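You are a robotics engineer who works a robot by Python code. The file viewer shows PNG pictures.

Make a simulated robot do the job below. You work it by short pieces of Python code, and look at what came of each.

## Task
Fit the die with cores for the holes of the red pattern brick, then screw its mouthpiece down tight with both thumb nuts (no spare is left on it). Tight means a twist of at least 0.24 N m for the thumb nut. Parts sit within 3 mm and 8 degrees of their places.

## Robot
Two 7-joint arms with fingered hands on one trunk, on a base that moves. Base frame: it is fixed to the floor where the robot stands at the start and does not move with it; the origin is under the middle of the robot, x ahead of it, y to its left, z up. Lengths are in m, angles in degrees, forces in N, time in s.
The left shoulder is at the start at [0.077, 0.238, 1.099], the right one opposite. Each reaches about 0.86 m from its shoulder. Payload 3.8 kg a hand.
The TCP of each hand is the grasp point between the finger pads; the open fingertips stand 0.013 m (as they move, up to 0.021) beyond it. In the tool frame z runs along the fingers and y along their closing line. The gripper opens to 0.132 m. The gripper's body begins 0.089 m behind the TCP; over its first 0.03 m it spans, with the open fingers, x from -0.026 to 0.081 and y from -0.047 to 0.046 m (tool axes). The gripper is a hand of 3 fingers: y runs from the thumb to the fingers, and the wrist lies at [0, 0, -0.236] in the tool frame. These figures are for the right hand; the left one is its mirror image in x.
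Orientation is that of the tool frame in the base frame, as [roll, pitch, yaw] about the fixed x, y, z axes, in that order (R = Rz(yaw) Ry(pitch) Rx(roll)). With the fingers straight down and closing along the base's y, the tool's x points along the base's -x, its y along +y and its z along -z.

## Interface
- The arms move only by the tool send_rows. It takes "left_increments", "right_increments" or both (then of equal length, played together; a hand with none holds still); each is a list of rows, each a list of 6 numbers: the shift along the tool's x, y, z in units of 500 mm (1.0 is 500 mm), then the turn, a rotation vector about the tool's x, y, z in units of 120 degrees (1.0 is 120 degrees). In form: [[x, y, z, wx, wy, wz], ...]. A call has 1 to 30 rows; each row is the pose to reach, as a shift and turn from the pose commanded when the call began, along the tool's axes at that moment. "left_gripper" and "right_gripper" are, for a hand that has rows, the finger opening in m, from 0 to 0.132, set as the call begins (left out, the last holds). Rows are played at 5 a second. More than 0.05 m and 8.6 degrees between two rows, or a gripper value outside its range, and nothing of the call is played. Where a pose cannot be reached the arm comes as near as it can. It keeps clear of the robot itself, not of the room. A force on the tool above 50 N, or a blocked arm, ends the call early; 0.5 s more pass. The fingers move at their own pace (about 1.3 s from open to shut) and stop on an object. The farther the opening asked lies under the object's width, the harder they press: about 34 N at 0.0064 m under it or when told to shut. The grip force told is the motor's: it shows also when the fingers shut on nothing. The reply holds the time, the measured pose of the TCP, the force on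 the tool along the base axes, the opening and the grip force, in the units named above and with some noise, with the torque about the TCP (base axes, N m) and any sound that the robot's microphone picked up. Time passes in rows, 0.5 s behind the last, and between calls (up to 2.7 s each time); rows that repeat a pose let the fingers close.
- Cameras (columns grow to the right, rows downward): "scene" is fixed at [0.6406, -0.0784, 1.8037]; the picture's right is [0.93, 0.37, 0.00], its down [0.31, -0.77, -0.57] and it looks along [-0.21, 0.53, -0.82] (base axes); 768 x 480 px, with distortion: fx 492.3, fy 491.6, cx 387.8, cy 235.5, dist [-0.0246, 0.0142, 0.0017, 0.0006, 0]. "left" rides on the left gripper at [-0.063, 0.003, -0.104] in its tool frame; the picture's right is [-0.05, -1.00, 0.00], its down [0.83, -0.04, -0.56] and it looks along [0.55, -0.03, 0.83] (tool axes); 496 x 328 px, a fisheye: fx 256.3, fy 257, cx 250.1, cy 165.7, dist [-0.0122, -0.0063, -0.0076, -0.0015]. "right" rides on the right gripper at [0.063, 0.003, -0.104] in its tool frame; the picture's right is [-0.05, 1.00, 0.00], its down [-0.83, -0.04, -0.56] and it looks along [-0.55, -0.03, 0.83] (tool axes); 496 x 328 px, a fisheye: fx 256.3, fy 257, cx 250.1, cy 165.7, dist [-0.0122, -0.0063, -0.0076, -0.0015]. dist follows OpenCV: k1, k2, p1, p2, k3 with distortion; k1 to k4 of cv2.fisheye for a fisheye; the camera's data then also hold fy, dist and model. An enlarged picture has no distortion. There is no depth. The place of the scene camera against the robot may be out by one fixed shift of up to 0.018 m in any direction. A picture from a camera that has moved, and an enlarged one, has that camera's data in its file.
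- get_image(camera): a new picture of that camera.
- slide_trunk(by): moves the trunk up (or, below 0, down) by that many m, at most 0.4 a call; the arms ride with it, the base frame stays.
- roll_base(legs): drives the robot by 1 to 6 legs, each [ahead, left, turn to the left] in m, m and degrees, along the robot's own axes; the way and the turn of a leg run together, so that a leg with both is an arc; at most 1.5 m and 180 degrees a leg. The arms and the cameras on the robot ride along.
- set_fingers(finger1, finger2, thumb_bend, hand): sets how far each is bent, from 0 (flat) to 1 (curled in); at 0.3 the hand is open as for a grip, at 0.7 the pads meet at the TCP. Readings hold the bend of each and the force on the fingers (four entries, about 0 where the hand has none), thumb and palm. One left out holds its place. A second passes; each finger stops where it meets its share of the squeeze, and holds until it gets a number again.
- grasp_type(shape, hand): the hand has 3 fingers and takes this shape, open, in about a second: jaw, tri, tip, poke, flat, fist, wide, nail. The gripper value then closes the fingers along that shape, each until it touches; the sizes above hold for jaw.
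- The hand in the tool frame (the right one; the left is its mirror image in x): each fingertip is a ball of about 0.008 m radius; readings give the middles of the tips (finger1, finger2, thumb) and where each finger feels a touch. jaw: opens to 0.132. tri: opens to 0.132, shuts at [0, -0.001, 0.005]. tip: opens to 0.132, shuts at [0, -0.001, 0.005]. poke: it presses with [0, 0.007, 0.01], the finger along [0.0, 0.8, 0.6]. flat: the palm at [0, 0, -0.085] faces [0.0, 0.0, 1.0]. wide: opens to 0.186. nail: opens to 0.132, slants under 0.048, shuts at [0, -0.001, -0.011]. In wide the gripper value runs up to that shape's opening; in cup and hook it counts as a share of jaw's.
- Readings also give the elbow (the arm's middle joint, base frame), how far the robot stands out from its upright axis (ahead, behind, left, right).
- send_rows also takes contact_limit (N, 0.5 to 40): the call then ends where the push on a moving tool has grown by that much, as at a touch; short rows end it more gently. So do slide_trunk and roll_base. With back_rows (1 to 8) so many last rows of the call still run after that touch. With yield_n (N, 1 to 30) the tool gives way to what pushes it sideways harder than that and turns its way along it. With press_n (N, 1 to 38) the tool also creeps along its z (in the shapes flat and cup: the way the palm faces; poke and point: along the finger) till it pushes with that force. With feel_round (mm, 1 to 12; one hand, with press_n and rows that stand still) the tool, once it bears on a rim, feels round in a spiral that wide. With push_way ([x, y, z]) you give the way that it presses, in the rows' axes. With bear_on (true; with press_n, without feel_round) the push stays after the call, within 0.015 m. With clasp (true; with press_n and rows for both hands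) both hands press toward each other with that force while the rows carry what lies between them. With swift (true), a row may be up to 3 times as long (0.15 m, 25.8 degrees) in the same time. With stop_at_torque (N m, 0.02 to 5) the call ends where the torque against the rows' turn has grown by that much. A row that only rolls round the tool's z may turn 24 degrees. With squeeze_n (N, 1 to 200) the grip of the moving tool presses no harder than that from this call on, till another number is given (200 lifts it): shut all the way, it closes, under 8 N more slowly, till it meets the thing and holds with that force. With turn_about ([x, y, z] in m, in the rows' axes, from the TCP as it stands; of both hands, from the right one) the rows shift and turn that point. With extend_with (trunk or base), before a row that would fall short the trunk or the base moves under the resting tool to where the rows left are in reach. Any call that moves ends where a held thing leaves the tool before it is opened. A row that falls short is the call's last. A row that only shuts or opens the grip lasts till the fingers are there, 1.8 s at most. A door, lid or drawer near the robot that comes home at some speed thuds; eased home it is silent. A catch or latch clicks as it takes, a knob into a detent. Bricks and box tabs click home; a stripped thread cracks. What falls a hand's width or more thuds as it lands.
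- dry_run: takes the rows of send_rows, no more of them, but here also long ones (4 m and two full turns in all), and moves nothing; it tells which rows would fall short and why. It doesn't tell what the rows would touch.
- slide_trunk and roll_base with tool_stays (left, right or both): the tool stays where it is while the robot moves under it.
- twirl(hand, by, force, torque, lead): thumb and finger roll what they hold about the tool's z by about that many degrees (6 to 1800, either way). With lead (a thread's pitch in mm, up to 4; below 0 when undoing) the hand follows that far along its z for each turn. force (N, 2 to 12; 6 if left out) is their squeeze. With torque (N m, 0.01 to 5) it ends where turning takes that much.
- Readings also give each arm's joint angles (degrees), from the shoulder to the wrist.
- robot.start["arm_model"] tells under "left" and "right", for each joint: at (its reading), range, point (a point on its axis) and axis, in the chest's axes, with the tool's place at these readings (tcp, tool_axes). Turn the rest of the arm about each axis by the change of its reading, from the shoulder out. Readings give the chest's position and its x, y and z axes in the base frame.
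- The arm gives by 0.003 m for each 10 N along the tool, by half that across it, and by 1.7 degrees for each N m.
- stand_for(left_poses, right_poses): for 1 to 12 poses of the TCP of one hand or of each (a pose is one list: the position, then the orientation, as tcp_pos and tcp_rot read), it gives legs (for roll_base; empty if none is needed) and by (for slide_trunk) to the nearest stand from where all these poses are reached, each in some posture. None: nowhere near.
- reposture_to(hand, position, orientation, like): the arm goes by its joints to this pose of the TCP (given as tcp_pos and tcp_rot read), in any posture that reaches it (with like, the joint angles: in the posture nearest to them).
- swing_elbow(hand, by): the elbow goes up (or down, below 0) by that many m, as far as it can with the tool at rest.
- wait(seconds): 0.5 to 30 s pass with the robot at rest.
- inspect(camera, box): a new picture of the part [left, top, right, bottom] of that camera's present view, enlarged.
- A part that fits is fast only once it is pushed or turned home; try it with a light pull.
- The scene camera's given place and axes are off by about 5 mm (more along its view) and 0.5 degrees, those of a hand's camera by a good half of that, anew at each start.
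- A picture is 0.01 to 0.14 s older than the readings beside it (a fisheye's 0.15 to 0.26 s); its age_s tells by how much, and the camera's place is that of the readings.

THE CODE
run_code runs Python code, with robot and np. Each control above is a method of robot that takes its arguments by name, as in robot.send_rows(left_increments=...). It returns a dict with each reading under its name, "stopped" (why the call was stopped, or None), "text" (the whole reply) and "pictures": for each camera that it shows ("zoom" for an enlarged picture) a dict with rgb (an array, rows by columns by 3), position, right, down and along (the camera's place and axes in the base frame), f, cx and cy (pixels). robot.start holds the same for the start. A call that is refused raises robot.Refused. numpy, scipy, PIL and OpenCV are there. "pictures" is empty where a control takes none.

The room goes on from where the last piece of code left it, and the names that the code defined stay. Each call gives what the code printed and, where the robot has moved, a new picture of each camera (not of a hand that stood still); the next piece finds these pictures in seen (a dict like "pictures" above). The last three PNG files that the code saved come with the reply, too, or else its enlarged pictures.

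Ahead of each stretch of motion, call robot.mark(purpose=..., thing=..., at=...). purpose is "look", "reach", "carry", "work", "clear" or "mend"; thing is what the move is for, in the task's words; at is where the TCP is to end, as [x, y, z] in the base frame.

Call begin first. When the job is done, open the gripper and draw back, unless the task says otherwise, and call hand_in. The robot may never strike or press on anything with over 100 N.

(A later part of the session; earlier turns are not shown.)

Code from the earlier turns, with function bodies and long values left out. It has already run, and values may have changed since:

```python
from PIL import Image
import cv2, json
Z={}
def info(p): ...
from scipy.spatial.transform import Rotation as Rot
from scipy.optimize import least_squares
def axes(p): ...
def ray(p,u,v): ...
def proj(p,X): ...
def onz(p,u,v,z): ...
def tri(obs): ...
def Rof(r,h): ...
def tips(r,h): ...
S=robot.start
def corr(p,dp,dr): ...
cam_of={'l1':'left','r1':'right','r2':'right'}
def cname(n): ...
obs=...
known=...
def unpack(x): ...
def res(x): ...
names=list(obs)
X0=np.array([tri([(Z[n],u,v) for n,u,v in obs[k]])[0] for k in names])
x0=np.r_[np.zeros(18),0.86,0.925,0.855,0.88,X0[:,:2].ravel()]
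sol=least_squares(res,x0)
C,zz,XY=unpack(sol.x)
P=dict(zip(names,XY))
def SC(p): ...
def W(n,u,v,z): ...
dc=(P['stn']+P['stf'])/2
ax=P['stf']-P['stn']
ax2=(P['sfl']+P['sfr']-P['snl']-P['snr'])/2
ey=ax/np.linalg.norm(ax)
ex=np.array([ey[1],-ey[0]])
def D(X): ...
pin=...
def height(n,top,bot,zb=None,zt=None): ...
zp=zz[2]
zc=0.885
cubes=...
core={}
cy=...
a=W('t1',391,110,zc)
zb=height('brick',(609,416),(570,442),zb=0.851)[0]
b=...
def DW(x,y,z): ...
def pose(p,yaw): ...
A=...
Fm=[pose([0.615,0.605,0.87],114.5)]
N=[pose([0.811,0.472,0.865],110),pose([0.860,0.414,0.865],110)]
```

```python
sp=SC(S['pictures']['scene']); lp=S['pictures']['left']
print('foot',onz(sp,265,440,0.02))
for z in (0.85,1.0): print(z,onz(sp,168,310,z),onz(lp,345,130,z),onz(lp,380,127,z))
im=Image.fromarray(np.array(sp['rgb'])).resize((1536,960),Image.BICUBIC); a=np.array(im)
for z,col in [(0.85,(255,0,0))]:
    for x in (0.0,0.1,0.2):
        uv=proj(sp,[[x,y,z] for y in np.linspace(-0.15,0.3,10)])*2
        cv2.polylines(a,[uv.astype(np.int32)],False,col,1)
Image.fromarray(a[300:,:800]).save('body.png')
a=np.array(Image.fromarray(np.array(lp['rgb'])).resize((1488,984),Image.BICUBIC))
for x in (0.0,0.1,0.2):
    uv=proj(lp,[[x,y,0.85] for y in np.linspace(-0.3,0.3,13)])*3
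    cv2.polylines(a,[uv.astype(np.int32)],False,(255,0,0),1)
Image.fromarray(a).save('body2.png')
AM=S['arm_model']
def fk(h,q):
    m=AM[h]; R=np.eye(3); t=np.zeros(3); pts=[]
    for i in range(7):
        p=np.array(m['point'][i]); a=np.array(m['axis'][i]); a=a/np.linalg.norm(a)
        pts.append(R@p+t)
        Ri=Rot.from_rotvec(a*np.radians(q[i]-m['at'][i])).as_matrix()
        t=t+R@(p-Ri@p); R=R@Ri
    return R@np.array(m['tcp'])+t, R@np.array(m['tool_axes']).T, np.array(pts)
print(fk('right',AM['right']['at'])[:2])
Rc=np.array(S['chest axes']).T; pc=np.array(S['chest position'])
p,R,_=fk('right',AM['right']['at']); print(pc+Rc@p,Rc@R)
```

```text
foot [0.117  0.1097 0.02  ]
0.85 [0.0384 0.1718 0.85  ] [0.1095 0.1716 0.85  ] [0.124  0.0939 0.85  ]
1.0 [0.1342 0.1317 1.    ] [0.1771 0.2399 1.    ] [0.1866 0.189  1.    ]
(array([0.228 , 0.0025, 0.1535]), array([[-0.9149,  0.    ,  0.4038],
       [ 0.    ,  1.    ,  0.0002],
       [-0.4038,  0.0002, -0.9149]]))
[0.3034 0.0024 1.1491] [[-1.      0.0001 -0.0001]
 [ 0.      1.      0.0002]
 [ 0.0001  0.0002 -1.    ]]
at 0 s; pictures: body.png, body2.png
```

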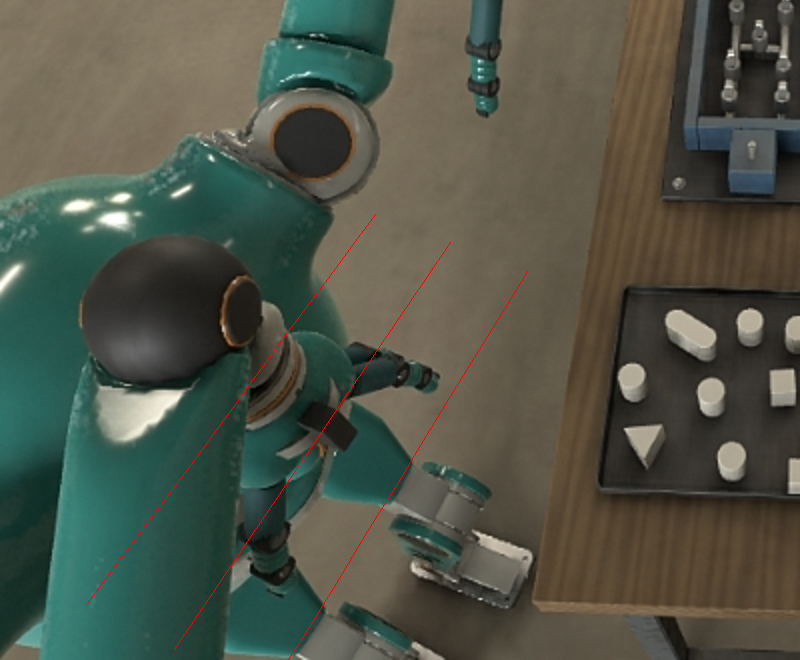

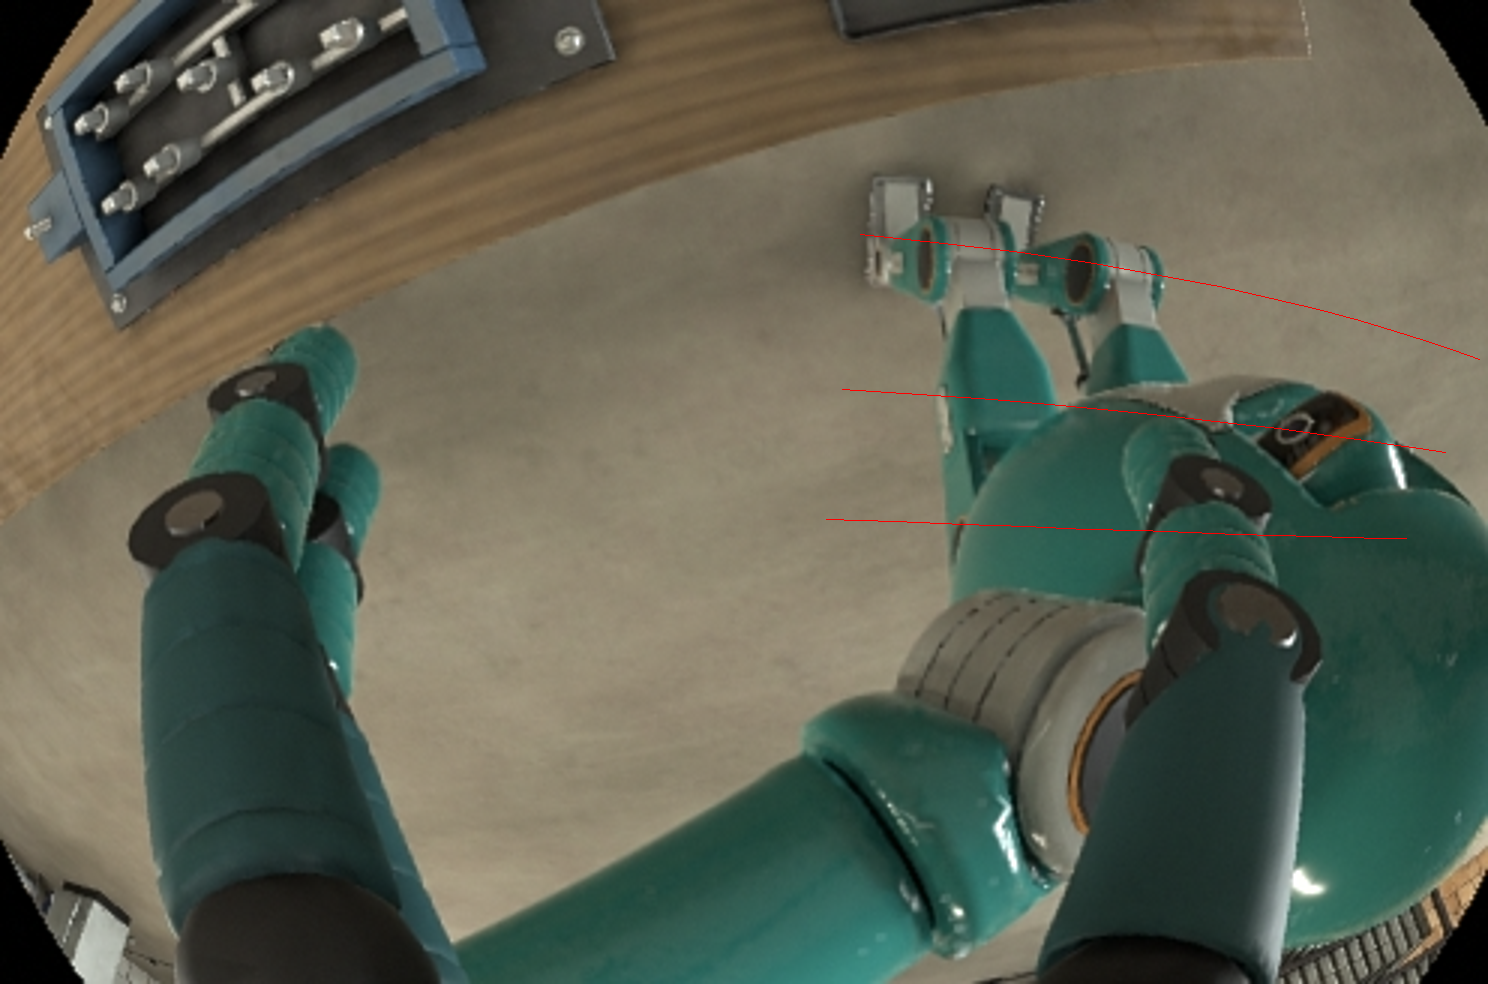

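```python
def Rdown(yaw): return Rot.from_euler('xyz',[180,0,yaw],degrees=True).as_matrix()
def ik(h,pw,Rw,base,q0,dz=0):
    bx,by,bh=base; Rb=Rot.from_euler('z',bh,degrees=True).as_matrix()
    Rcw=Rb@Rc; pcw=np.array([bx,by,dz])+Rb@(pc+[0.002,0,0])
    pt=Rcw.T@(np.array(pw)-pcw); Rt=Rcw.T@Rw
    rg=np.array(AM[h]['range']); mid=rg.mean(1); hw=(rg[:,1]-rg[:,0])/2
    def f(q):
        p,R,_=fk(h,q)
        return np.r_[(p-pt)*1000,np.degrees(Rot.from_matrix(R@Rt.T).as_rotvec())*3,0.5*((q-mid)/hw)**3]
    s=least_squares(f,np.clip(q0,rg[:,0]+.5,rg[:,1]-.5),bounds=(rg[:,0],rg[:,1]),max_nfev=40)
    q=s.x; el=pcw+Rcw@fk(h,q)[2][3]
    return q,np.linalg.norm(s.fun[:6]),np.minimum(q-rg[:,0],rg[:,1]-q).min(),el
tests={'ob':([*core['ob'][0][:2],0.875],170),'obhi':([*core['ob'][0][:2],0.98],170),'c1':([*core['c1'][0][:2],0.875],110),'c1hi':([*core['c1'][0][:2],0.97],110),'q4':([*core['q4'][0][:2],0.875],110),'q2':([*core['q2'][0][:2],0.875],136),
'mid':(DW(0,0,0.97),200),'nl':(DW(-.031,-.096,0.98),110),'fr':(DW(.031,.096,0.98),110),'frame':([0.615,0.605,0.87],114.5),'framehi':([0.615,0.605,0.99],114.5),'stn':(DW(0,-.185,0.96),110),'stf':(DW(0,.185,0.96),110),'n1':([0.811,0.472,0.865],110),'n2':([0.860,0.414,0.865],110)}
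import time
for bx,by,bh in [(-0.37,-0.06,20),(-0.35,-0.10,20),(-0.33,-0.08,40),(-0.32,-0.2,45)]:
    b=DW(bx,by,0); print('stand',bx,by,bh,b)
    for k,(p,yaw) in tests.items():
        q,e,m,el=ik('right',p,Rdown(yaw),(b[0],b[1],bh),np.array([90,50,-45,90,-58,90,-90.]))
        print('  ',k,np.round(q),round(e,1),round(m),np.round(D(el)))
```

```text
stand -0.37 -0.06 20 [-0.006   0.4929  0.    ]
   ob [  35.   85.   -2.  143.  -90.  104. -172.] 21.9 0 [-214. -611. 1058.]
   obhi [  46.   86.   11.  137.  -70.  115. -172.] 13.4 0 [-195. -607. 1087.]
   c1 [  31.  147.  -38.  144.  -61.   35. -156.] 2.9 0 [-279. -498. 1348.]
   c1hi [ 101.  134.  -68.  143.  -64.   84. -146.] 0.0 1 [-370. -585. 1226.]
   q4 [  60.  105.  -44.  104.  -78.   78. -160.] 0.0 12 [-221. -606. 1168.]
   q2 [  96.   86.  -72.  108.  -84.   82. -161.] 0.0 11 [-117. -567. 1147.]
   mid [ 119.   31.  -65.  106.  -80.   98. -168.] 0.0 4 [  32. -293. 1158.]
   nl [128.  52. -76. 125. -69.  85. -79.] 0.0 19 [  -3. -394. 1229.]
   fr [136.  18. -83.  80. -68.  85. -91.] 0.0 30 [  -0. -201. 1230.]
   frame [ 113.   42.  -84.   65.  -82.   84. -138.] 0.0 31 [  27. -362. 1133.]
   framehi [ 124.   43.  -82.   60.  -76.   95. -140.] 0.0 20 [  20. -352. 1193.]
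   stn [125.  69. -80. 129. -71.  84. -93.] 0.0 15 [ -46. -480. 1218.]
   stf [139.   1. -82.  61. -68.  86. -92.] 0.0 24 [ -37. -112. 1207.]
   n1 [ 108.   38.  -77.   20.  -90.   79. -172.] 37.1 0 [  31. -348. 1105.]
   n2 [ 106.   44.  -79.   24.  -90.   72. -172.] 61.1 0 [  23. -384. 1104.]
stand -0.35 -0.1 20 [0.0265 0.4622 0.    ]
   ob [  38.   71.    1.  144.  -88.  115. -172.] 7.9 0 [-174. -629.  988.]
   obhi [  53.   97.    1.  142.  -64.  102. -172.] 0.0 0 [-186. -647. 1143.]
   c1 [  24.  147.  -28.  144.  -53.   38. -156.] 24.5 0 [-235. -531. 1348.]
   c1hi [  60.  147.  -36.  144.  -46.   65. -155.] 14.1 0 [-342. -552. 1330.]
   q4 [  54.  106.  -36.  113.  -79.   77. -151.] 0.0 21 [-207. -647. 1171.]
   q2 [  99.   84.  -74.  115.  -84.   82. -153.] 0.0 19 [ -86. -600. 1149.]
   mid [ 124.   25.  -69.  102.  -78.   94. -166.] 0.0 6 [  46. -294. 1178.]
   nl [130.  44. -75. 122. -69.  85. -73.] 0.0 22 [  28. -389. 1230.]
   fr [138.  11. -82.  73. -67.  86. -90.] 0.0 29 [   5. -202. 1226.]
   frame [ 113.   39.  -83.   68.  -83.   85. -131.] 0.0 30 [  50. -386. 1131.]
   framehi [ 122.   40.  -76.   63.  -80.   97. -134.] 0.0 18 [  44. -377. 1183.]
   stn [122.  61. -75. 130. -72.  86. -84.] 0.0 14 [   3. -484. 1206.]
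   stf [141.  -8. -82.  49. -66.  87. -94.] 0.0 15 [ -49. -110. 1199.]
   n1 [ 110.   34.  -76.   17.  -89.   83. -172.] 22.6 0 [  54. -362. 1105.]
   n2 [ 107.   41.  -77.   23.  -90.   77. -172.] 44.2 0 [  47. -407. 1105.]
stand -0.33 -0.08 40 [0.0385 0.4878 0.    ]
   ob [ 164.  147. -138.  144.  -85.  115. -172.] 69.3 0 [-144. -582. 1042.]
   obhi [ 147.  142.  -95.  144.  -57.  115. -172.] 52.9 0 [-162. -594. 1113.]
   c1 [  65.  147.  -90.  144.  -69.   54. -159.] 67.5 0 [-183. -528. 1303.]
   c1hi [ 126.  147.  -87.  144.  -60.  115. -133.] 78.0 0 [-213. -590. 1154.]
   q4 [  86.  145.  -95.  123.  -72.   60. -168.] 0.0 2 [-199. -561. 1253.]
   q2 [  67.  127.  -62.  132.  -75.   61. -160.] 0.0 12 [ -90. -551. 1249.]
   mid [ 120.   50.  -68.  126.  -73.   91. -147.] 0.0 18 [ 140. -263. 1190.]
   nl [114.  63. -56. 144. -65.  94. -51.] 0.0 0 [ 134. -343. 1183.]
   fr [132.  38. -81. 103. -70.  85. -68.] 0.0 30 [ 117. -190. 1231.]
   frame [ 103.   78.  -79.  102.  -84.   81. -118.] 0.0 34 [ 109. -426. 1147.]
   framehi [ 121.   80.  -84.   98.  -73.   92. -120.] 0.0 23 [  97. -422. 1208.]
   stn [ 77.  68. -20. 144. -64. 115. -64.] 17.8 0 [ 109. -427. 1062.]
   stf [134.  22. -84.  86. -69.  83. -69.] 0.0 32 [  80. -102. 1222.]
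   n1 [  98.   79.  -80.   58.  -79.   83. -159.] 0.0 13 [ 104. -438. 1132.]
   n2 [  89.   75.  -62.   41.  -90.   88. -172.] 6.6 0 [ 109. -432. 1104.]
stand -0.32 -0.2 45 [0.0888 0.3784 0.    ]
   ob [ -66.  105.   79.  144.  -70.   76. -163.] 71.4 0 [   1. -654. 1193.]
   obhi [ -38.  100.   90.  144.  -46.   99. -154.] 55.8 0 [ -21. -671. 1184.]
   c1 [  66.  147.  -92.  144.  -49.   53. -170.] 108.0 0 [-137. -636. 1300.]
   c1hi [ 139.  147.  -90.  144.  -44.  114. -118.] 102.8 0 [-144. -701. 1118.]
   q4 [  86.  147.  -90.  142.  -79.   59. -143.] 0.6 0 [-160. -664. 1259.]
   q2 [  41.  119.  -26.  139.  -77.   64. -133.] 0.0 5 [   6. -630. 1236.]
   mid [ 122.   35.  -69.  107.  -77.   94. -145.] 0.0 21 [ 147. -259. 1178.]
   nl [128.  49. -73. 129. -68.  86. -47.] 0.0 15 [ 152. -333. 1229.]
   fr [135.  24. -85.  79. -67.  85. -73.] 0.0 30 [  94. -196. 1230.]
   frame [ 108.   67.  -82.   98.  -84.   82. -106.] 0.0 33 [ 167. -450. 1146.]
   framehi [ 119.   69.  -79.   94.  -75.   94. -108.] 0.0 21 [ 156. -448. 1199.]
   stn [109.  64. -57. 142. -71.  95. -50.] 0.1 2 [ 169. -429. 1160.]
   stf [136.   3. -85.  50. -68.  88. -81.] 0.0 26 [  21. -113. 1196.]
   n1 [  99.   80.  -79.   71.  -80.   82. -141.] 0.0 31 [ 143. -521. 1137.]
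   n2 [  96.   81.  -78.   60.  -79.   83. -154.] 0.0 18 [ 138. -531. 1132.]
at 0 s; pictures: none, as the robot has not moved
```

```python
def cp(k,z): return [*core[k][0][:2],z]
t1={'ob':(cp('ob',0.875),-10),'obhi':(cp('ob',0.98),-10),'c2':(cp('c2',0.875),80),'c2hi':(cp('c2',0.98),80),'c3':(cp('c3',0.875),80),'q4':(cp('q4',0.875),110),'q4b':(cp('q4',0.875),20),'q2':(cp('q2',0.875),46),'q1':(cp('q1',0.875),115),
'mid':(DW(0,0,0.97),20),'nl':(DW(-.031,-.096,0.98),110),'fl':(DW(-.031,.096,0.98),110),'fr':(DW(.031,.096,0.93),110)}
for bx,by,bh in [(-0.42,-0.05,20),(-0.42,-0.10,15),(-0.40,-0.10,10)]:
    b=DW(bx,by,0); print('stand',bx,by,bh,b)
    for k,(p,yaw) in t1.items():
        q,e,m,el=ik('right',p,Rdown(yaw),(b[0],b[1],bh),np.array([90,50,-45,90,-58,90,-60.]))
        print('  ',k,np.round(q),round(e,1),round(m),np.round(D(el)))
# top-down map for finger clearance
def shape(k):
    c,a=core[k]; c=c[:2]; t=np.radians(a); Rm=np.array([[np.cos(t),-np.sin(t)],[np.sin(t),np.cos(t)]])
    s=np.linspace(0,2*np.pi,72,endpoint=False); circ=np.c_[np.cos(s),np.sin(s)]
    if k[0]=='c': return c+circ*0.0134
    if k[0]=='q': return c+(circ/np.abs(circ).max(1,keepdims=True)*0.0118)@Rm.T
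    return c+(np.vstack([circ*0.0115+[x,0] for x in np.linspace(-0.017,0.017,7)]))@Rm.T
def poly(pp): 
    pp=np.array(pp)[:,:2]; return np.vstack([np.linspace(pp[i],pp[(i+1)%len(pp)],20) for i in range(len(pp))])
shapes={k:shape(k) for k in core}
shapes['tA']=poly([W('t2',u,v,zc) for u,v in[(408,277),(541,302),(454,398)]]); shapes['tB']=poly([W('tray',u,v,zc) for u,v in[(172,309),(241,304),(208,359)]])
def clear(k,yaw,op,gone=()):
    c=core[k][0][:2]; R=Rdown(yaw)[:2,:2]
    T=c+np.array([[0.012,op/2+0.008],[-0.012,op/2+0.008],[0,-op/2-0.008]])@R.T
    best=(1,'')
    for j,s in shapes.items():
        if j==k or j in gone: continue
        d=np.min(np.linalg.norm(s[None]-T[:,None],axis=2))-0.009
        if d<best[0]: best=(d,j)
    return round(best[0]*1000,1),best[1]
print('ob',clear('ob',-9.6,0.04))
for k in('q1','q2','q3','q4'):
    a=core[k][1]; print(k,[(round(y),clear(k,y,0.04)) for y in(a,a+90)])
for k in('c1','c2','c3','c4','c5'): print(k,[(y,clear(k,y,0.04,('ob',))) for y in(50,70,90,110)])
```

```text
stand -0.42 -0.05 20 [-0.0564  0.4853  0.    ]
   ob [ 60. 103. -37. 131. -83.  80. -10.] 0.0 13 [-264. -596. 1160.]
   obhi [ 80. 107. -40. 128. -68.  92. -12.] 0.0 16 [-274. -590. 1193.]
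   c2 [  43.  107.  -25.  120.  -80.   77. -115.] 0.0 24 [-283. -597. 1175.]
   c2hi [  40.  115.   -9.  115.  -66.   87. -120.] 0.0 28 [-298. -583. 1222.]
   c3 [  88.   94.  -65.  121.  -84.   81. -102.] 0.0 23 [-211. -579. 1154.]
   q4 [  78.   97.  -60.   92.  -81.   82. -164.] 0.0 8 [-229. -587. 1148.]
   q4b [ 82.  97. -64.  92. -80.  81. -74.] 0.0 34 [-228. -586. 1153.]
   q2 [100.  80. -76.  95. -83.  83. -78.] 0.0 32 [-139. -537. 1144.]
   q1 [  83.   95.  -61.  108.  -83.   82. -151.] 0.0 21 [-219. -583. 1149.]
   mid [132.  37. -85.  98. -69.  83.  -2.] 0.0 32 [ -38. -296. 1232.]
   nl [130.  54. -82. 117. -69.  84. -90.] 0.0 27 [ -60. -393. 1236.]
   fl [134.  20. -80.  85. -70.  87. -87.] 0.0 28 [ -44. -203. 1222.]
   fr [131.  17. -87.  73. -71.  83. -98.] 0.0 32 [ -39. -193. 1195.]
stand -0.42 -0.1 15 [-0.0393  0.4383  0.    ]
   ob [ 93.  88. -67. 131. -86.  83.   1.] 0.0 13 [-223. -633. 1146.]
   obhi [115.  92. -72. 128. -70.  91.  -2.] 0.0 16 [-236. -626. 1201.]
   c2 [  86.   94.  -63.  122.  -84.   82. -105.] 0.0 22 [-256. -645. 1150.]
   c2hi [ 107.   97.  -68.  119.  -72.   93. -107.] 0.0 22 [-263. -639. 1191.]
   c3 [100.  80. -74. 118. -85.  83. -94.] 0.0 26 [-181. -609. 1146.]
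   q4 [  91.   87.  -68.   95.  -84.   84. -155.] 0.0 17 [-218. -631. 1138.]
   q4b [ 97.  87. -75.  95. -82.  82. -65.] 0.0 33 [-217. -629. 1150.]
   q2 [109.  68. -85.  92. -82.  81. -73.] 0.0 34 [-123. -558. 1153.]
   q1 [ 100.   84.  -76.  107.  -83.   82. -143.] 0.0 29 [-197. -618. 1151.]
   mid [135.  22. -84.  83. -68.  84.  -6.] 0.0 31 [ -60. -292. 1227.]
   nl [132.  39. -81. 106. -69.  84. -91.] 0.0 31 [ -64. -393. 1234.]
   fl [138.   5. -79.  65. -69.  88. -95.] 0.0 27 [ -86. -198. 1214.]
   fr [ 132.   -1.  -82.   50.  -74.   88. -107.] 0.0 22 [ -83. -180. 1171.]
stand -0.4 -0.1 10 [-0.0205  0.4451  0.    ]
   ob [ 92.  82. -64. 131. -87.  86.   2.] 0.0 13 [-220. -637. 1130.]
   obhi [120.  87. -77. 128. -70.  89.  -2.] 0.0 16 [-235. -626. 1211.]
   c2 [ 101.   89.  -77.  122.  -84.   79. -104.] 0.0 22 [-252. -646. 1163.]
   c2hi [ 115.   92.  -76.  119.  -72.   91. -106.] 0.0 24 [-262. -640. 1200.]
   c3 [106.  75. -80. 118. -85.  81. -93.] 0.0 26 [-178. -609. 1155.]
   q4 [  96.   82.  -72.   95.  -84.   84. -154.] 0.0 18 [-217. -634. 1138.]
   q4b [ 98.  82. -74.  95. -83.  84. -64.] 0.0 31 [-217. -634. 1141.]
   q2 [112.  62. -87.  92. -81.  80. -73.] 0.0 35 [-122. -559. 1157.]
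   q1 [ 101.   78.  -75.  107.  -85.   83. -142.] 0.0 30 [-195. -622. 1143.]
   mid [137.  16. -82.  82. -68.  84.  -7.] 0.0 31 [ -61. -292. 1227.]
   nl [134.  34. -81. 105. -69.  84. -91.] 0.0 31 [ -66. -392. 1239.]
   fl [142.  -0. -79.  64. -66.  87. -97.] 0.0 23 [ -92. -197. 1221.]
   fr [ 136.   -6.  -83.   48.  -70.   86. -109.] 0.0 17 [ -90. -177. 1176.]
ob (np.float64(24.1), 'c1')
q1 [(25, (np.float64(11.9), 'c4')), (115, (np.float64(-2.0), 'tA'))]
q2 [(46, (np.float64(11.8), 'tA')), (136, (np.float64(10.2), 'c4'))]
q3 [(36, (np.float64(-1.3), 'tA')), (126, (np.float64(10.0), 'q4'))]
q4 [(20, (np.float64(14.7), 'q3')), (110, (np.float64(3.3), 'q3'))]
c1 [(50, (np.float64(13.4), 'tB')), (70, (np.float64(15.3), 'tB')), (90, (np.float64(20.7), 'tB')), (110, (np.float64(28.9), 'tB'))]
c2 [(50, (np.float64(17.2), 'c5')), (70, (np.float64(16.0), 'c5')), (90, (np.float64(19.6), 'q1')), (110, (np.float64(21.2), 'q1'))]
c3 [(50, (np.float64(5.2), 'c4')), (70, (np.float64(-2.0), 'c4')), (90, (np.float64(-1.7), 'c4')), (110, (np.float64(-0.3), 'c4'))]
c4 [(50, (np.float64(7.6), 'q1')), (70, (np.float64(5.1), 'tA')), (90, (np.float64(0.9), 'c3')), (110, (np.float64(0.0), 'c3'))]
c5 [(50, (np.float64(18.8), 'c2')), (70, (np.float64(16.6), 'q4')), (90, (np.float64(15.6), 'q4')), (110, (np.float64(17.8), 'q4'))]
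at 0 s; pictures: none, as the robot has not moved
```

```python
last=dict(S); LOG=[]
def upd(r,show=True):
    global last
    last=r; LOG.append(r)
    if show:
        print('t',r['clock'],'stop:',r['stopped'],'| tcp',r['right_tcp_pos'],r['right_tcp_rot'],'F',r['right_wrist_force'],'T',r['right_ft_torque'],'w',r['right_width'],'g',r['right_grasp_force'])
    return r
def leg_to(x,y,hd):
    bx,by,bh=last['robot x, y, heading']; t=np.radians(bh); th=np.radians(hd-bh)
    d=np.array([[np.cos(t),np.sin(t)],[-np.sin(t),np.cos(t)]])@np.array([x-bx,y-by])
    M=np.array([[np.sin(th),-(1-np.cos(th))],[1-np.cos(th),np.sin(th)]])/th if abs(th)>1e-4 else np.eye(2)
    a=np.linalg.solve(M,d); return [float(a[0]),float(a[1]),float(hd-bh)]
lg=leg_to(-0.045,0.465,16); print(lg)
robot.mark(purpose='reach',thing='oblong core',at=[0.4037,0.2916,0.879])
r=upd(robot.roll_base(legs=[lg])); print(r['text'])
```

```text
[0.02185404658643738, 0.46841394812041187, 16.1]
t 5.0 stop: None | tcp [0.2457, 0.5568, 1.1483] [179.9, 0.0, -163.6] F [0.3, 0.3, 0.4] T [-0.02, 0.05, -0.03] w 0.1321 g 0.0
clock: 5.0
left_tcp_pos: [0.0861, 0.8874, 1.1818]
left_tcp_rot: [-179.8, 0.0, -163.7]
left_wrist_force: [0.0, 0.1, 0.3]
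left_ft_torque: [-0.01, -0.02, -0.01]
left_width: 0.132
left_grasp_force: 0.1
left_shape: jaw
left_bend: [0.3, 0.3, 0.3]
left_finger forces: [0.1, 0.0, 0.1, 0.1, 0.0, 0.0]
left_fingertips: [[-0.0126, 0.0742, 0.005], [0.0115, 0.0745, 0.0043], [-0.0005, -0.0745, 0.0044]]
left_joint angles: [79.7, 130.6, -11.5, 115.3, -37.4, 115.2, -52.8]
left_elbow: [-0.1657, 0.9631, 1.2698]
right_tcp_pos: [0.2457, 0.5568, 1.1483]
right_tcp_rot: [179.9, 0.0, -163.6]
right_wrist_force: [0.3, 0.3, 0.4]
right_ft_torque: [-0.02, 0.05, -0.03]
right_width: 0.1321
right_grasp_force: 0.0
right_shape: jaw
right_bend: [0.3, 0.3, 0.3]
right_finger forces: [0.0, 0.1, 0.0, 0.0, 0.0, 0.1]
right_fingertips: [[0.0119, 0.0732, 0.0049], [-0.0121, 0.074, 0.0055], [0.0002, -0.0753, 0.004]]
right_joint angles: [131.4, 36.7, -44.9, 105.5, -57.9, 115.2, -158.9]
right_elbow: [0.3843, 0.3328, 1.2466]
trunk travel left (down, up): [-0.4, 0.082]
robot x, y, heading: [-0.045, 0.465, 16.5]
stands out: [0.449, 0.28, 0.588, 0.319]
chest position: [-0.0128, 0.4777, 1.1022]
chest axes: [[0.8781, 0.2565, -0.404], [-0.2804, 0.9599, -0.0002], [0.3878, 0.1135, 0.9147]]
at 5 s; pictures: scene, right, left
```

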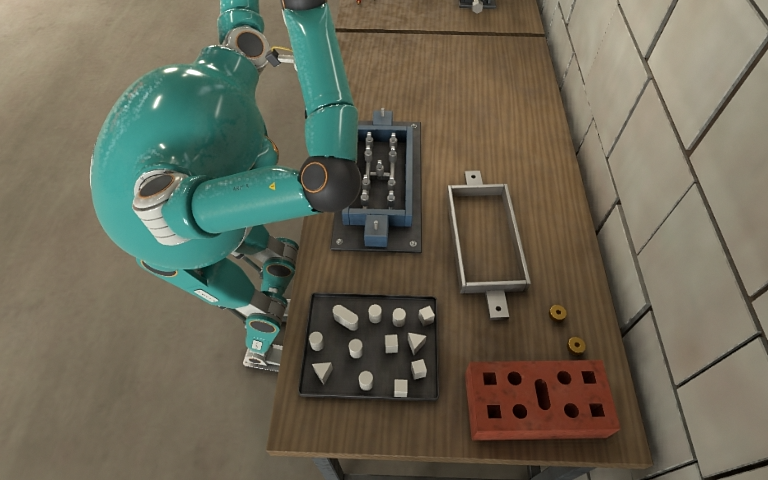

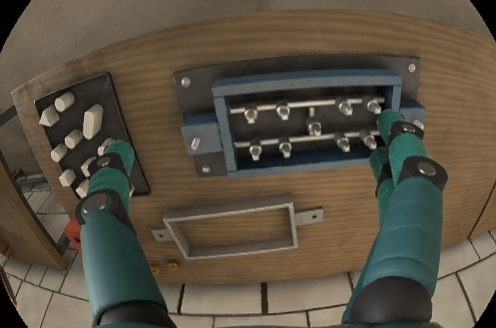

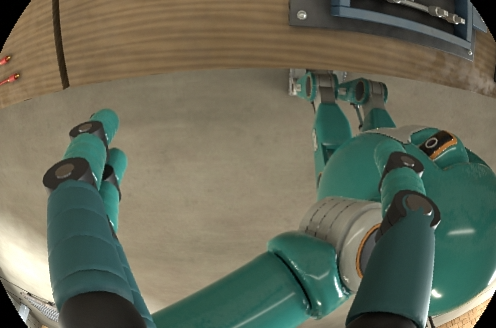

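```python
def zoom(n,c,b):
    r=robot.inspect(camera=c,box=b); Z[n]=r['pictures']['zoom']; Z[n]['state']=last; cam_of[n]=c
    return Z[n]
zoom('a1','right',[170,60,310,190]); zoom('a2','right',[290,45,430,185]); zoom('a3','right',[25,70,135,200])
for n in('a1','a2','a3'): print(n,{k:v for k,v in info(Z[n]).items() if k!='state'})
```

```text
a1 {'position': array([0.1852, 0.5413, 1.2524]), 'right': array([-0.2304,  0.9731,  0.0001]), 'down': array([0.8095, 0.1916, 0.5549]), 'along': array([ 0.54  ,  0.128 , -0.8319]), 'f': 827.9, 'cx': 285.5, 'cy': 395.2, 'age_s': 0.234, 'rgb': (496, 496, 3)}
a2 {'position': array([0.1852, 0.5413, 1.2524]), 'right': array([-0.2304,  0.9731,  0.0001]), 'down': array([0.8095, 0.1916, 0.5549]), 'along': array([ 0.54  ,  0.128 , -0.8319]), 'f': 616.4, 'cx': -97.1, 'cy': 417.8, 'age_s': 0.234, 'rgb': (496, 496, 3)}
a3 {'position': array([0.1852, 0.5413, 1.2524]), 'right': array([-0.2304,  0.9731,  0.0001]), 'down': array([0.8095, 0.1916, 0.5549]), 'along': array([ 0.54  ,  0.128 , -0.8319]), 'f': 561.9, 'cx': 769.0, 'cy': 357.1, 'age_s': 0.234, 'rgb': (496, 496, 3)}
at 5 s; pictures: 026_zoom.png, 027_zoom.png, 028_zoom.png
```

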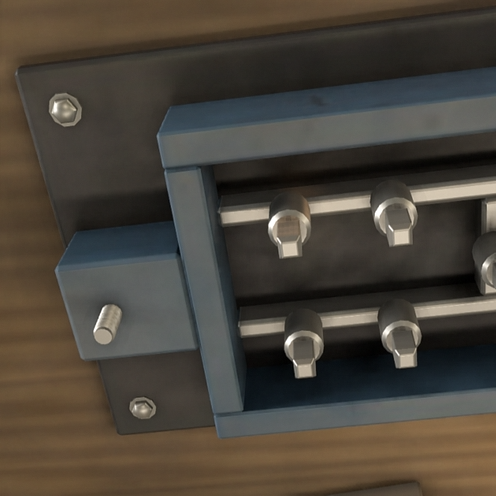

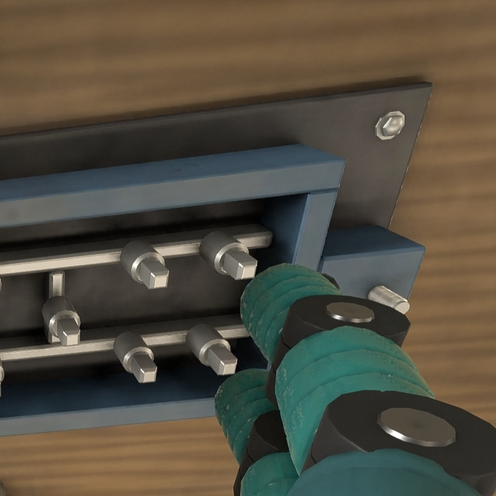

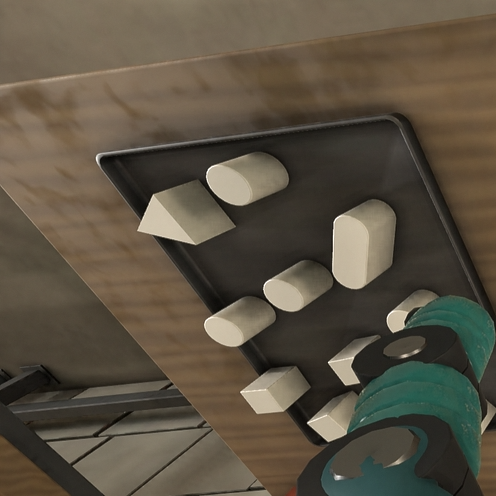

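```python
def ccorr(p,c):
    A=axes(p); q=dict(p); q['position']=np.array(p['position'])+A.T@c[:3]
    A2=Rot.from_rotvec(c[3:]).as_matrix().T@A
    q['right'],q['down'],q['along']=A2; return q
G0=dict(cx=dc[0],cy=dc[1],ang=20.0,px=.031,py1=.048,py2=.096,zt=.9265,sy=.185,zs=.9286,wx=.081,wy=.146,zw=.904,kx=.085,ky=.195,zk=.864,plx=.104,ply=.215,zp=.858,bx=.026,by=.206,zc=.885)
PIN={'a':(-1,2),'b':(1,2),'c':(-1,1),'d':(1,1),'e':(0,0),'f':(-1,-1),'g':(1,-1),'h':(-1,-2),'i':(1,-2)}
def dieW(G,x,y,z):
    t=np.radians(G['ang']); return np.array([G['cx']+x*np.cos(t)-y*np.sin(t),G['cy']+x*np.sin(t)+y*np.cos(t),z])
def pinxy(G,k):
    i,j=PIN[k]; return i*G['px'],np.sign(j)*[0,G['py1'],G['py2']][abs(j)]
def feat(G,k):
    if k in PIN: return dieW(G,*pinxy(G,k),G['zt'])
    if k=='stn': return dieW(G,0,-G['sy'],G['zs'])
    if k=='stf': return dieW(G,0,G['sy'],G['zs'])
    if k[0] in 'swpk' and len(k)==3:
        sy=1 if k[1]=='f' else -1; sx=1 if k[2]=='r' else -1
        a={'s':('kx','ky','zk'),'w':('wx','wy','zw'),'p':('plx','ply','zp'),'k':('bx','by','zw')}[k[0]]
        return dieW(G,sx*G[a[0]],sy*G[a[1]],G[a[2]])
    return np.array([G[k+'x'],G[k+'y'],G['zc']])
for k in core: G0[k+'x'],G0[k+'y']=core[k][0][:2]
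OBS=[]
def add(n,d,s=1.0):
    for k,(u,v) in d.items(): OBS.append((n,k,u,v,s))
add('d1',dict(a=(319,167),b=(464,171),c=(312,248),d=(461,252),e=(382,335),stf=(400,23),sfl=(217,113),sfr=(586,122),wfl=(214,121),wfr=(580,129),pfl=(179,92),pfr=(629,103),kfl=(344,33),kfr=(459,36)),1.5)
add('d2',dict(f=(317,30),g=(463,34),h=(310,118),i=(461,122),stn=(375,292),snl=(169,400),snr=(584,412),wnl=(183,245),wnr=(579,257),pnl=(120,444),pnr=(632,458),knl=(308,369),knr=(441,375)),1.5)
add('a1',dict(h=(291,250),f=(401,238),i=(306,371),g=(406,360),stn=(104,337),snl=(63,110),snr=(142,410),wnl=(157,134),wnr=(218,437),knl=(55,268),knr=(80,360),pnl=(16,72),pnr=(118,435)),1.0)
add('a2',dict(a=(246,271),c=(159,281),e=(70,339),d=(147,376),b=(227,366),stf=(402,306),sfl=(393,124),wfl=(345,160),pfl=(432,84),kfl=(425,247)),1.0)
add('r1',dict(snr=(312,294),snl=(346,170),stn=(402,252),pnr=(291,305),pnl=(326,158)),1.5)
add('l1',dict(snr=(391,167),snl=(462,358),sfl=(247,444),sfr=(127,314),stn=(401,262),stf=(140,388),pnr=(397,131),pnl=(481,370)),1.5)
add('a3',dict(c1=(229,185),c2=(283,293),c5=(224,332),ob=(349,251)),1.5)
add('r2',dict(c1=(277,104),c5=(216,208)),1.5)
add('t1',dict(c1=(224,316),c2=(518,370),ob=(442,140)),1.5); add('t2',dict(c3=(164,112),c4=(341,139),q1=(284,335),q2=(546,130)),1.5); add('t3',dict(c5=(172,262),q3=(595.5,169),q4=(451,324)),1.5)
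CAL={c:np.zeros(6) for c in('scene','left','right')}; G=dict(G0)
def CC(n): 
    return ccorr(Z[n],CAL[cname(n)]+VIEW.get(vkey(n),0))
VIEW={}
def vkey(n):
    return None if cname(n)=='scene' else (cname(n),tuple(np.round(Z[n]['position'],4)))
def bundle(show=True):
    global G,CAL,VIEW
    keys=list(G); views=sorted({vkey(o[0]) for o in OBS}-{None})
    def un(x):
        cal={c:x[6*i:6*i+6] for i,c in enumerate(('scene','left','right'))}
        g=dict(zip(keys,x[18:18+len(keys)])); vw={v:x[18+len(keys)+6*i:24+len(keys)+6*i] for i,v in enumerate(views)}
        return cal,g,vw
    byn={}
    for o in OBS: byn.setdefault(o[0],[]).append(o)
    def f(x):
        cal,g,vw=un(x); o=[]
        for n,L in byn.items():
            q=ccorr(Z[n],cal[cname(n)]+vw.get(vkey(n),0))
            uv=proj(q,[feat(g,l[1]) for l in L]); o+=list(((uv-[l[2:4] for l in L])/np.array([[l[4]] for l in L])).ravel())
        for n,u,v,X in known: o+=list((proj(ccorr(Z[n],cal['scene']),X)[0]-[u,v])/5)
        for c in cal: o+=list(cal[c][:3]/(0.010 if c=='scene' else 0.002))+list(cal[c][3:]/np.radians(0.35 if c=='scene' else 0.25))
        for v in vw: o+=list(vw[v][:3]/0.0004)+list(vw[v][3:]/np.radians(0.06))
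        o+=[(g[k]-G0[k])/(5 if k=='ang' else 0.03) for k in keys]
        return np.array(o)
    x0=np.r_[CAL['scene'],CAL['left'],CAL['right'],[G[k] for k in keys],np.concatenate([VIEW.get(v,np.zeros(6)) for v in views])]
    s=least_squares(f,x0,loss='soft_l1',x_scale='jac'); CAL,G,VIEW=un(s.x)
    sd=np.sqrt(np.diag(np.linalg.pinv(s.jac.T@s.jac)))
    if show:
        print('cost',round(s.cost,1))
        for i,c in enumerate(CAL): print(c,CAL[c][:3]*1000,np.degrees(CAL[c][3:]),'sd',np.round(sd[6*i:6*i+3]*1000,1))
        print({k:round(float(v),4) for k,v in G.items()}); print('sd',{k:round(float(sd[18+i]*1000),2) for i,k in enumerate(keys) if k in('cx','cy','zt','zc','obx','oby')})
        i=0
        for n,L in byn.items():
            for l in L:
                e=s.fun[i:i+2]*l[4]; i+=2
                if np.abs(e).max()>2.5*l[4]: print('  out',n,l[1],e)
bundle()

from scipy.interpolate import PchipInterpolator
def cur(h='right'): return np.array(last[h+'_tcp_pos'],float),Rof(last,h)
def yaw_of(R): return float(np.degrees(np.arctan2(R[1,0],R[0,0])))
def to_rows(poses,p0,R0):
    return [[float(x) for x in np.r_[R0.T@(p-p0)/0.5,Rot.from_matrix(R0.T@R).as_rotvec()/np.radians(120)]] for p,R in poses]
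def bez(P,t):
    P=np.array(P,float)
    P=np.repeat(P[None],len(t),0)
    while P.shape[1]>1: P=P[:,:-1]*(1-t)[:,None,None]+P[:,1:]*t[:,None,None]
    return P[:,0]
def plan(ctrl,y0,y1,vmax=0.042,wmax=8.0,turn=(0,1),R0=None,nmin=2):
    # Bezier through control points; yaw turns within the given share of the way
    t=np.linspace(0,1,400); Pp=bez(ctrl,t); s=np.r_[0,np.cumsum(np.linalg.norm(np.diff(Pp,axis=0),axis=1))]
    u=s/s[-1] if s[-1]>1e-6 else t
    w=np.clip((u-turn[0])/(turn[1]-turn[0]),0,1); Y=y0+(y1-y0)*w
    c=np.r_[0,np.cumsum(np.maximum(np.diff(s)/vmax,np.abs(np.diff(Y))/wmax)+1e-9)]
    n=max(nmin,int(np.ceil(c[-1]+2.0)))
    k=np.arange(n)+0.5; v=np.minimum(1,np.minimum(k/2.0,(n-k)/2.0)); cs=np.cumsum(v)/v.sum()*c[-1]
    out=[]
    for x in cs:
        out.append((np.array([np.interp(x,c,Pp[:,i]) for i in range(3)]),Rdown(np.interp(x,c,Y))))
    return out
def send(poses,h='right',grip=None,dry=False,base=None,show=True,**kw):
    p0,R0=base if base is not None else cur(h)
    a={h+'_increments':to_rows(poses,p0,R0)}
    if dry: 
        r=robot.dry_run(**a); print(len(poses),r['text']); return r
    if grip is not None: a[h+'_gripper']=float(grip)
    return upd(robot.send_rows(**a,**kw),show)
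p0,R0=cur(); tg=np.array([G['obx'],G['oby'],0.925])
ps=plan([p0,p0+[0.08,-0.1,-0.04],tg+[0,0,0.12],tg],196.4,-9.6,turn=(0,0.93),wmax=8.3)
print(len(ps)); send(ps,dry=True)
```

```text
cost 31.0
scene [ 2.2248  7.4693 -3.0591] [0.1588 0.1168 0.0123] sd [2.3 2.3 2.4]
left [-0.1371 -0.4158  1.1389] [ 0.0095 -0.0377  0.2601] sd [1.5 1.7 1.9]
right [ 0.7578  0.6044 -3.1848] [-0.0487 -0.2068  0.1679] sd [1.4 1.5 1.5]
{'cx': 0.322, 'cy': 0.6767, 'ang': 19.8452, 'px': 0.0309, 'py1': 0.0479, 'py2': 0.0954, 'zt': 0.9242, 'sy': 0.1852, 'zs': 0.9274, 'wx': 0.0804, 'wy': 0.1468, 'zw': 0.9026, 'kx': 0.0853, 'ky': 0.1955, 'zk': 0.8621, 'plx': 0.1041, 'ply': 0.2142, 'zp': 0.8575, 'bx': 0.0256, 'by': 0.2064, 'zc': 0.8871, 'q1x': 0.5124, 'q1y': 0.2724, 'q2x': 0.5576, 'q2y': 0.3552, 'q3x': 0.5805, 'q3y': 0.2434, 'q4x': 0.5616, 'q4y': 0.1956, 'c1x': 0.3715, 'c1y': 0.2218, 'c2x': 0.4508, 'c2y': 0.237, 'c3x': 0.4574, 'c3y': 0.321, 'c4x': 0.506, 'c4y': 0.3316, 'c5x': 0.495, 'c5y': 0.1849, 'obx': 0.4042, 'oby': 0.2904}
sd {'cx': 1.32, 'cy': 1.47, 'zt': 1.8, 'zc': 1.98, 'obx': 1.25, 'oby': 1.18}
28
28 right hand would fall short: row 24 (row 24: joint 6, 7 at its end (1 is at the shoulder); short by 0.009 m and 202.0 degrees; another posture of the arm reaches the last pose; with extend_with the robot looks for a place from which the rows are in reach)
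right fingertips at the last pose, as now bent (base frame): [[0.403, 0.215, 0.921], [0.379, 0.219, 0.921], [0.416, 0.363, 0.922]]
at 5 s; pictures: scene
```

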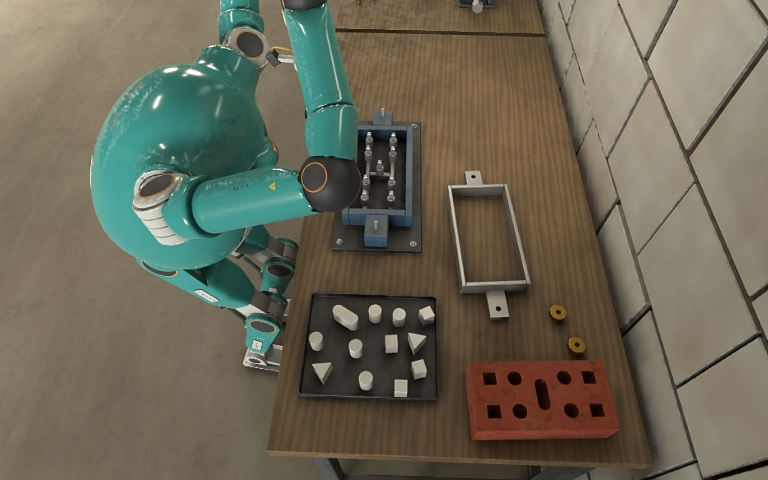

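```python
def to_rows(poses,p0,R0):
    out=[]; prev=np.zeros(3)
    for p,R in poses:
        rv=Rot.from_matrix(R0.T@R).as_rotvec(); n=np.linalg.norm(rv)
        if n>1e-6:
            alt=rv-2*np.pi*rv/n
            if np.linalg.norm(alt-prev)<np.linalg.norm(rv-prev): rv=alt
        prev=rv
        out.append([float(x) for x in np.r_[R0.T@(p-p0)/0.5,rv/np.radians(120)]])
    return out
r=send(ps,dry=True)
```

```text
28 every row is in reach
right fingertips at the last pose, as now bent (base frame): [[0.403, 0.215, 0.921], [0.379, 0.219, 0.921], [0.416, 0.363, 0.922]]
at 5 s; pictures: scene
```

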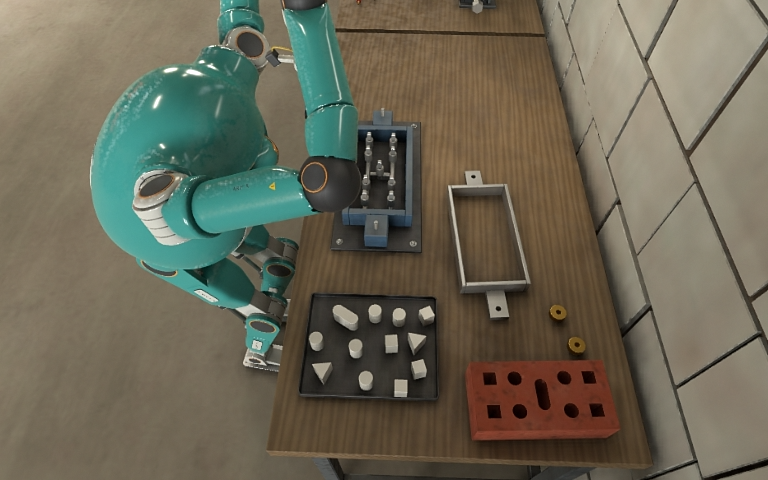

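```python
robot.mark(purpose='reach',thing='oblong core',at=[float(tg[0]),float(tg[1]),0.880])
r=send(ps,grip=0.045); print(tg); print(r['text'])
def shot(n,box=[170,90,330,250]):
    z=zoom(n,'right',box); return z
shot('b1')
```

```text
t 10.9 stop: None | tcp [0.4039, 0.2885, 0.9252] [-179.9, 0.1, -9.8] F [0.0, -0.3, 0.7] T [-0.03, -0.01, 0.02] w 0.0446 g 0.1
[0.4042 0.2904 0.925 ]
clock: 10.9
left_tcp_pos: [0.0859, 0.8872, 1.182]
left_tcp_rot: [-179.8, 0.0, -163.7]
left_wrist_force: [0.2, -0.2, -0.1]
left_ft_torque: [0.02, -0.02, -0.04]
left_width: 0.132
left_grasp_force: 0.0
left_shape: jaw
left_bend: [0.3, 0.3, 0.3]
left_finger forces: [0.0, 0.0, 0.0, 0.1, 0.0, 0.0]
left_fingertips: [[-0.0126, 0.0742, 0.005], [0.0115, 0.0745, 0.0043], [-0.0005, -0.0745, 0.0044]]
left_joint angles: [79.8, 130.3, -12.2, 115.8, -37.7, 114.7, -52.8]
left_elbow: [-0.1652, 0.9647, 1.2732]
right_tcp_pos: [0.4039, 0.2885, 0.9252]
right_tcp_rot: [-179.9, 0.1, -9.8]
right_wrist_force: [0.0, -0.3, 0.7]
right_ft_torque: [-0.03, -0.01, 0.02]
right_width: 0.0446
right_grasp_force: 0.1
right_shape: jaw
right_bend: [0.57, 0.57, 0.57]
right_finger forces: [0.0, 0.0, 0.0, 0.0, 0.1, 0.0]
right_fingertips: [[0.0117, 0.0301, 0.0054], [-0.0122, 0.0297, 0.0047], [0.0002, -0.0317, 0.0034]]
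right_joint angles: [114.0, 99.3, -85.4, 130.8, -76.8, 81.3, -8.6]
right_elbow: [0.2859, 0.0171, 1.2019]
right joints allow a turn about the tool's z of: [180.0, -160.0]
trunk travel left (down, up): [-0.4, 0.082]
robot x, y, heading: [-0.045, 0.4651, 16.5]
stands out: [0.462, 0.28, 0.588, 0.601]
chest position: [-0.0147, 0.478, 1.1039]
chest axes: [[0.8805, 0.2573, -0.3981], [-0.2805, 0.9599, 0.0], [0.3821, 0.1117, 0.9174]]
at 11 s; pictures: scene, right, 034_zoom.png
```

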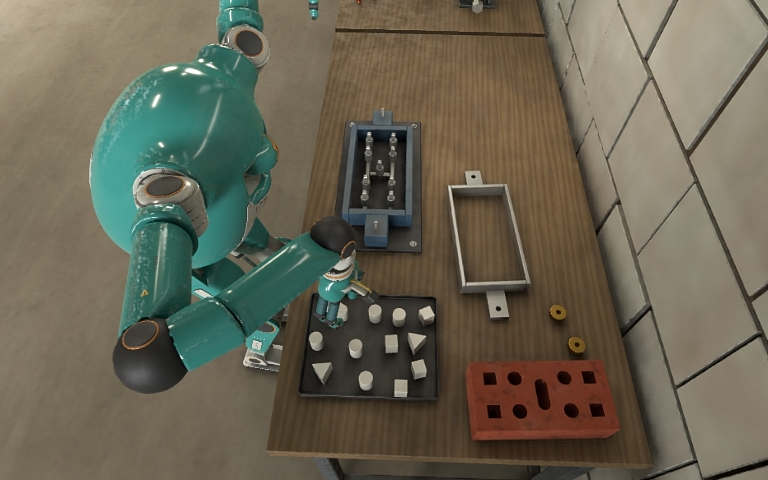

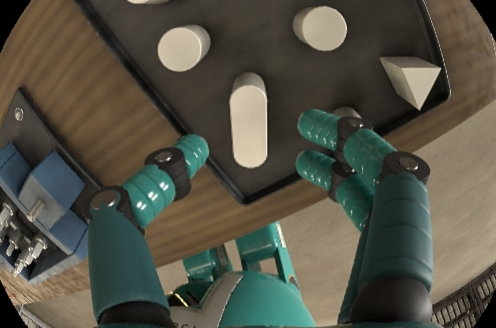

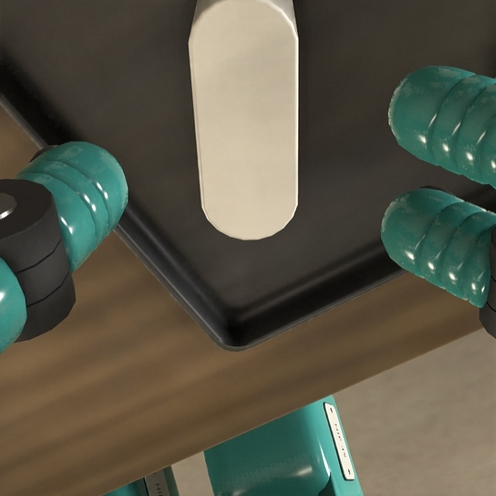

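```python
zoom('b2','right',[190,60,310,180]); zoom('b3','right',[140,0,360,90]); zoom('b4','right',[0,80,130,290])
def outline(k,c,a,z,r=None):
    t=np.radians(a); Rm=np.array([[np.cos(t),-np.sin(t)],[np.sin(t),np.cos(t)]])
    s=np.linspace(0,2*np.pi,64,endpoint=False); circ=np.c_[np.cos(s),np.sin(s)]
    if k[0]=='c': P=circ*(r or DIM['r'])
    elif k[0]=='n': P=circ*(r or 0.0168)
    elif k[0]=='q':
        h=r or DIM['h']; l=np.linspace(-.8,.8,12)*h; o=np.ones(12)*h
        P=np.vstack([np.c_[o,l],np.c_[-l,o],np.c_[-o,-l],np.c_[l,-o]])
    else:
        w=r or DIM['w']; L=DIM['L']; s=np.linspace(-np.pi/2,np.pi/2,18); l=np.linspace(-.9,.9,14)*L
        P=np.vstack([np.c_[L+w*np.cos(s),w*np.sin(s)],np.c_[-l,np.ones(14)*w],np.c_[-L-w*np.cos(s),-w*np.sin(s)],np.c_[l,-np.ones(14)*w]])
    return np.c_[np.array(c[:2])+P@Rm.T,np.full(len(P),z)]
DIM=dict(r=0.0134,h=0.0118,w=0.011,L=0.0175)
def overlay(n,curves,fn,sc=2,cam=None):
    q=cam or CC(n); a=np.array(Image.fromarray(np.array(Z[n]['rgb'])).resize((Z[n]['rgb'].shape[1]*sc,Z[n]['rgb'].shape[0]*sc),Image.BICUBIC))
    for X in curves:
        for u,v in (proj(q,X)+0.5)*sc-0.5:
            if abs(u)<5000 and abs(v)<5000: cv2.circle(a,(int(round(u)),int(round(v))),1 if len(X)>12 else 3,(255,0,0),-1)
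    Image.fromarray(a).save(fn)
def coreo(k,z=None): return outline(k,(G[k+'x'],G[k+'y']),core[k][1],z or G['zc'])
overlay('b2',[coreo('ob')],'o1.png'); overlay('b3',[coreo(k) for k in('c2','c3','ob')],'o2.png')
overlay('b4',[np.array([feat(G,k)]) for k in['stn','snl','snr','h','i','f','g','knl','knr','wnl','wnr','pnl','pnr']],'o3.png')
```

```text
at 11 s; pictures: o1.png, o2.png, o3.png
```

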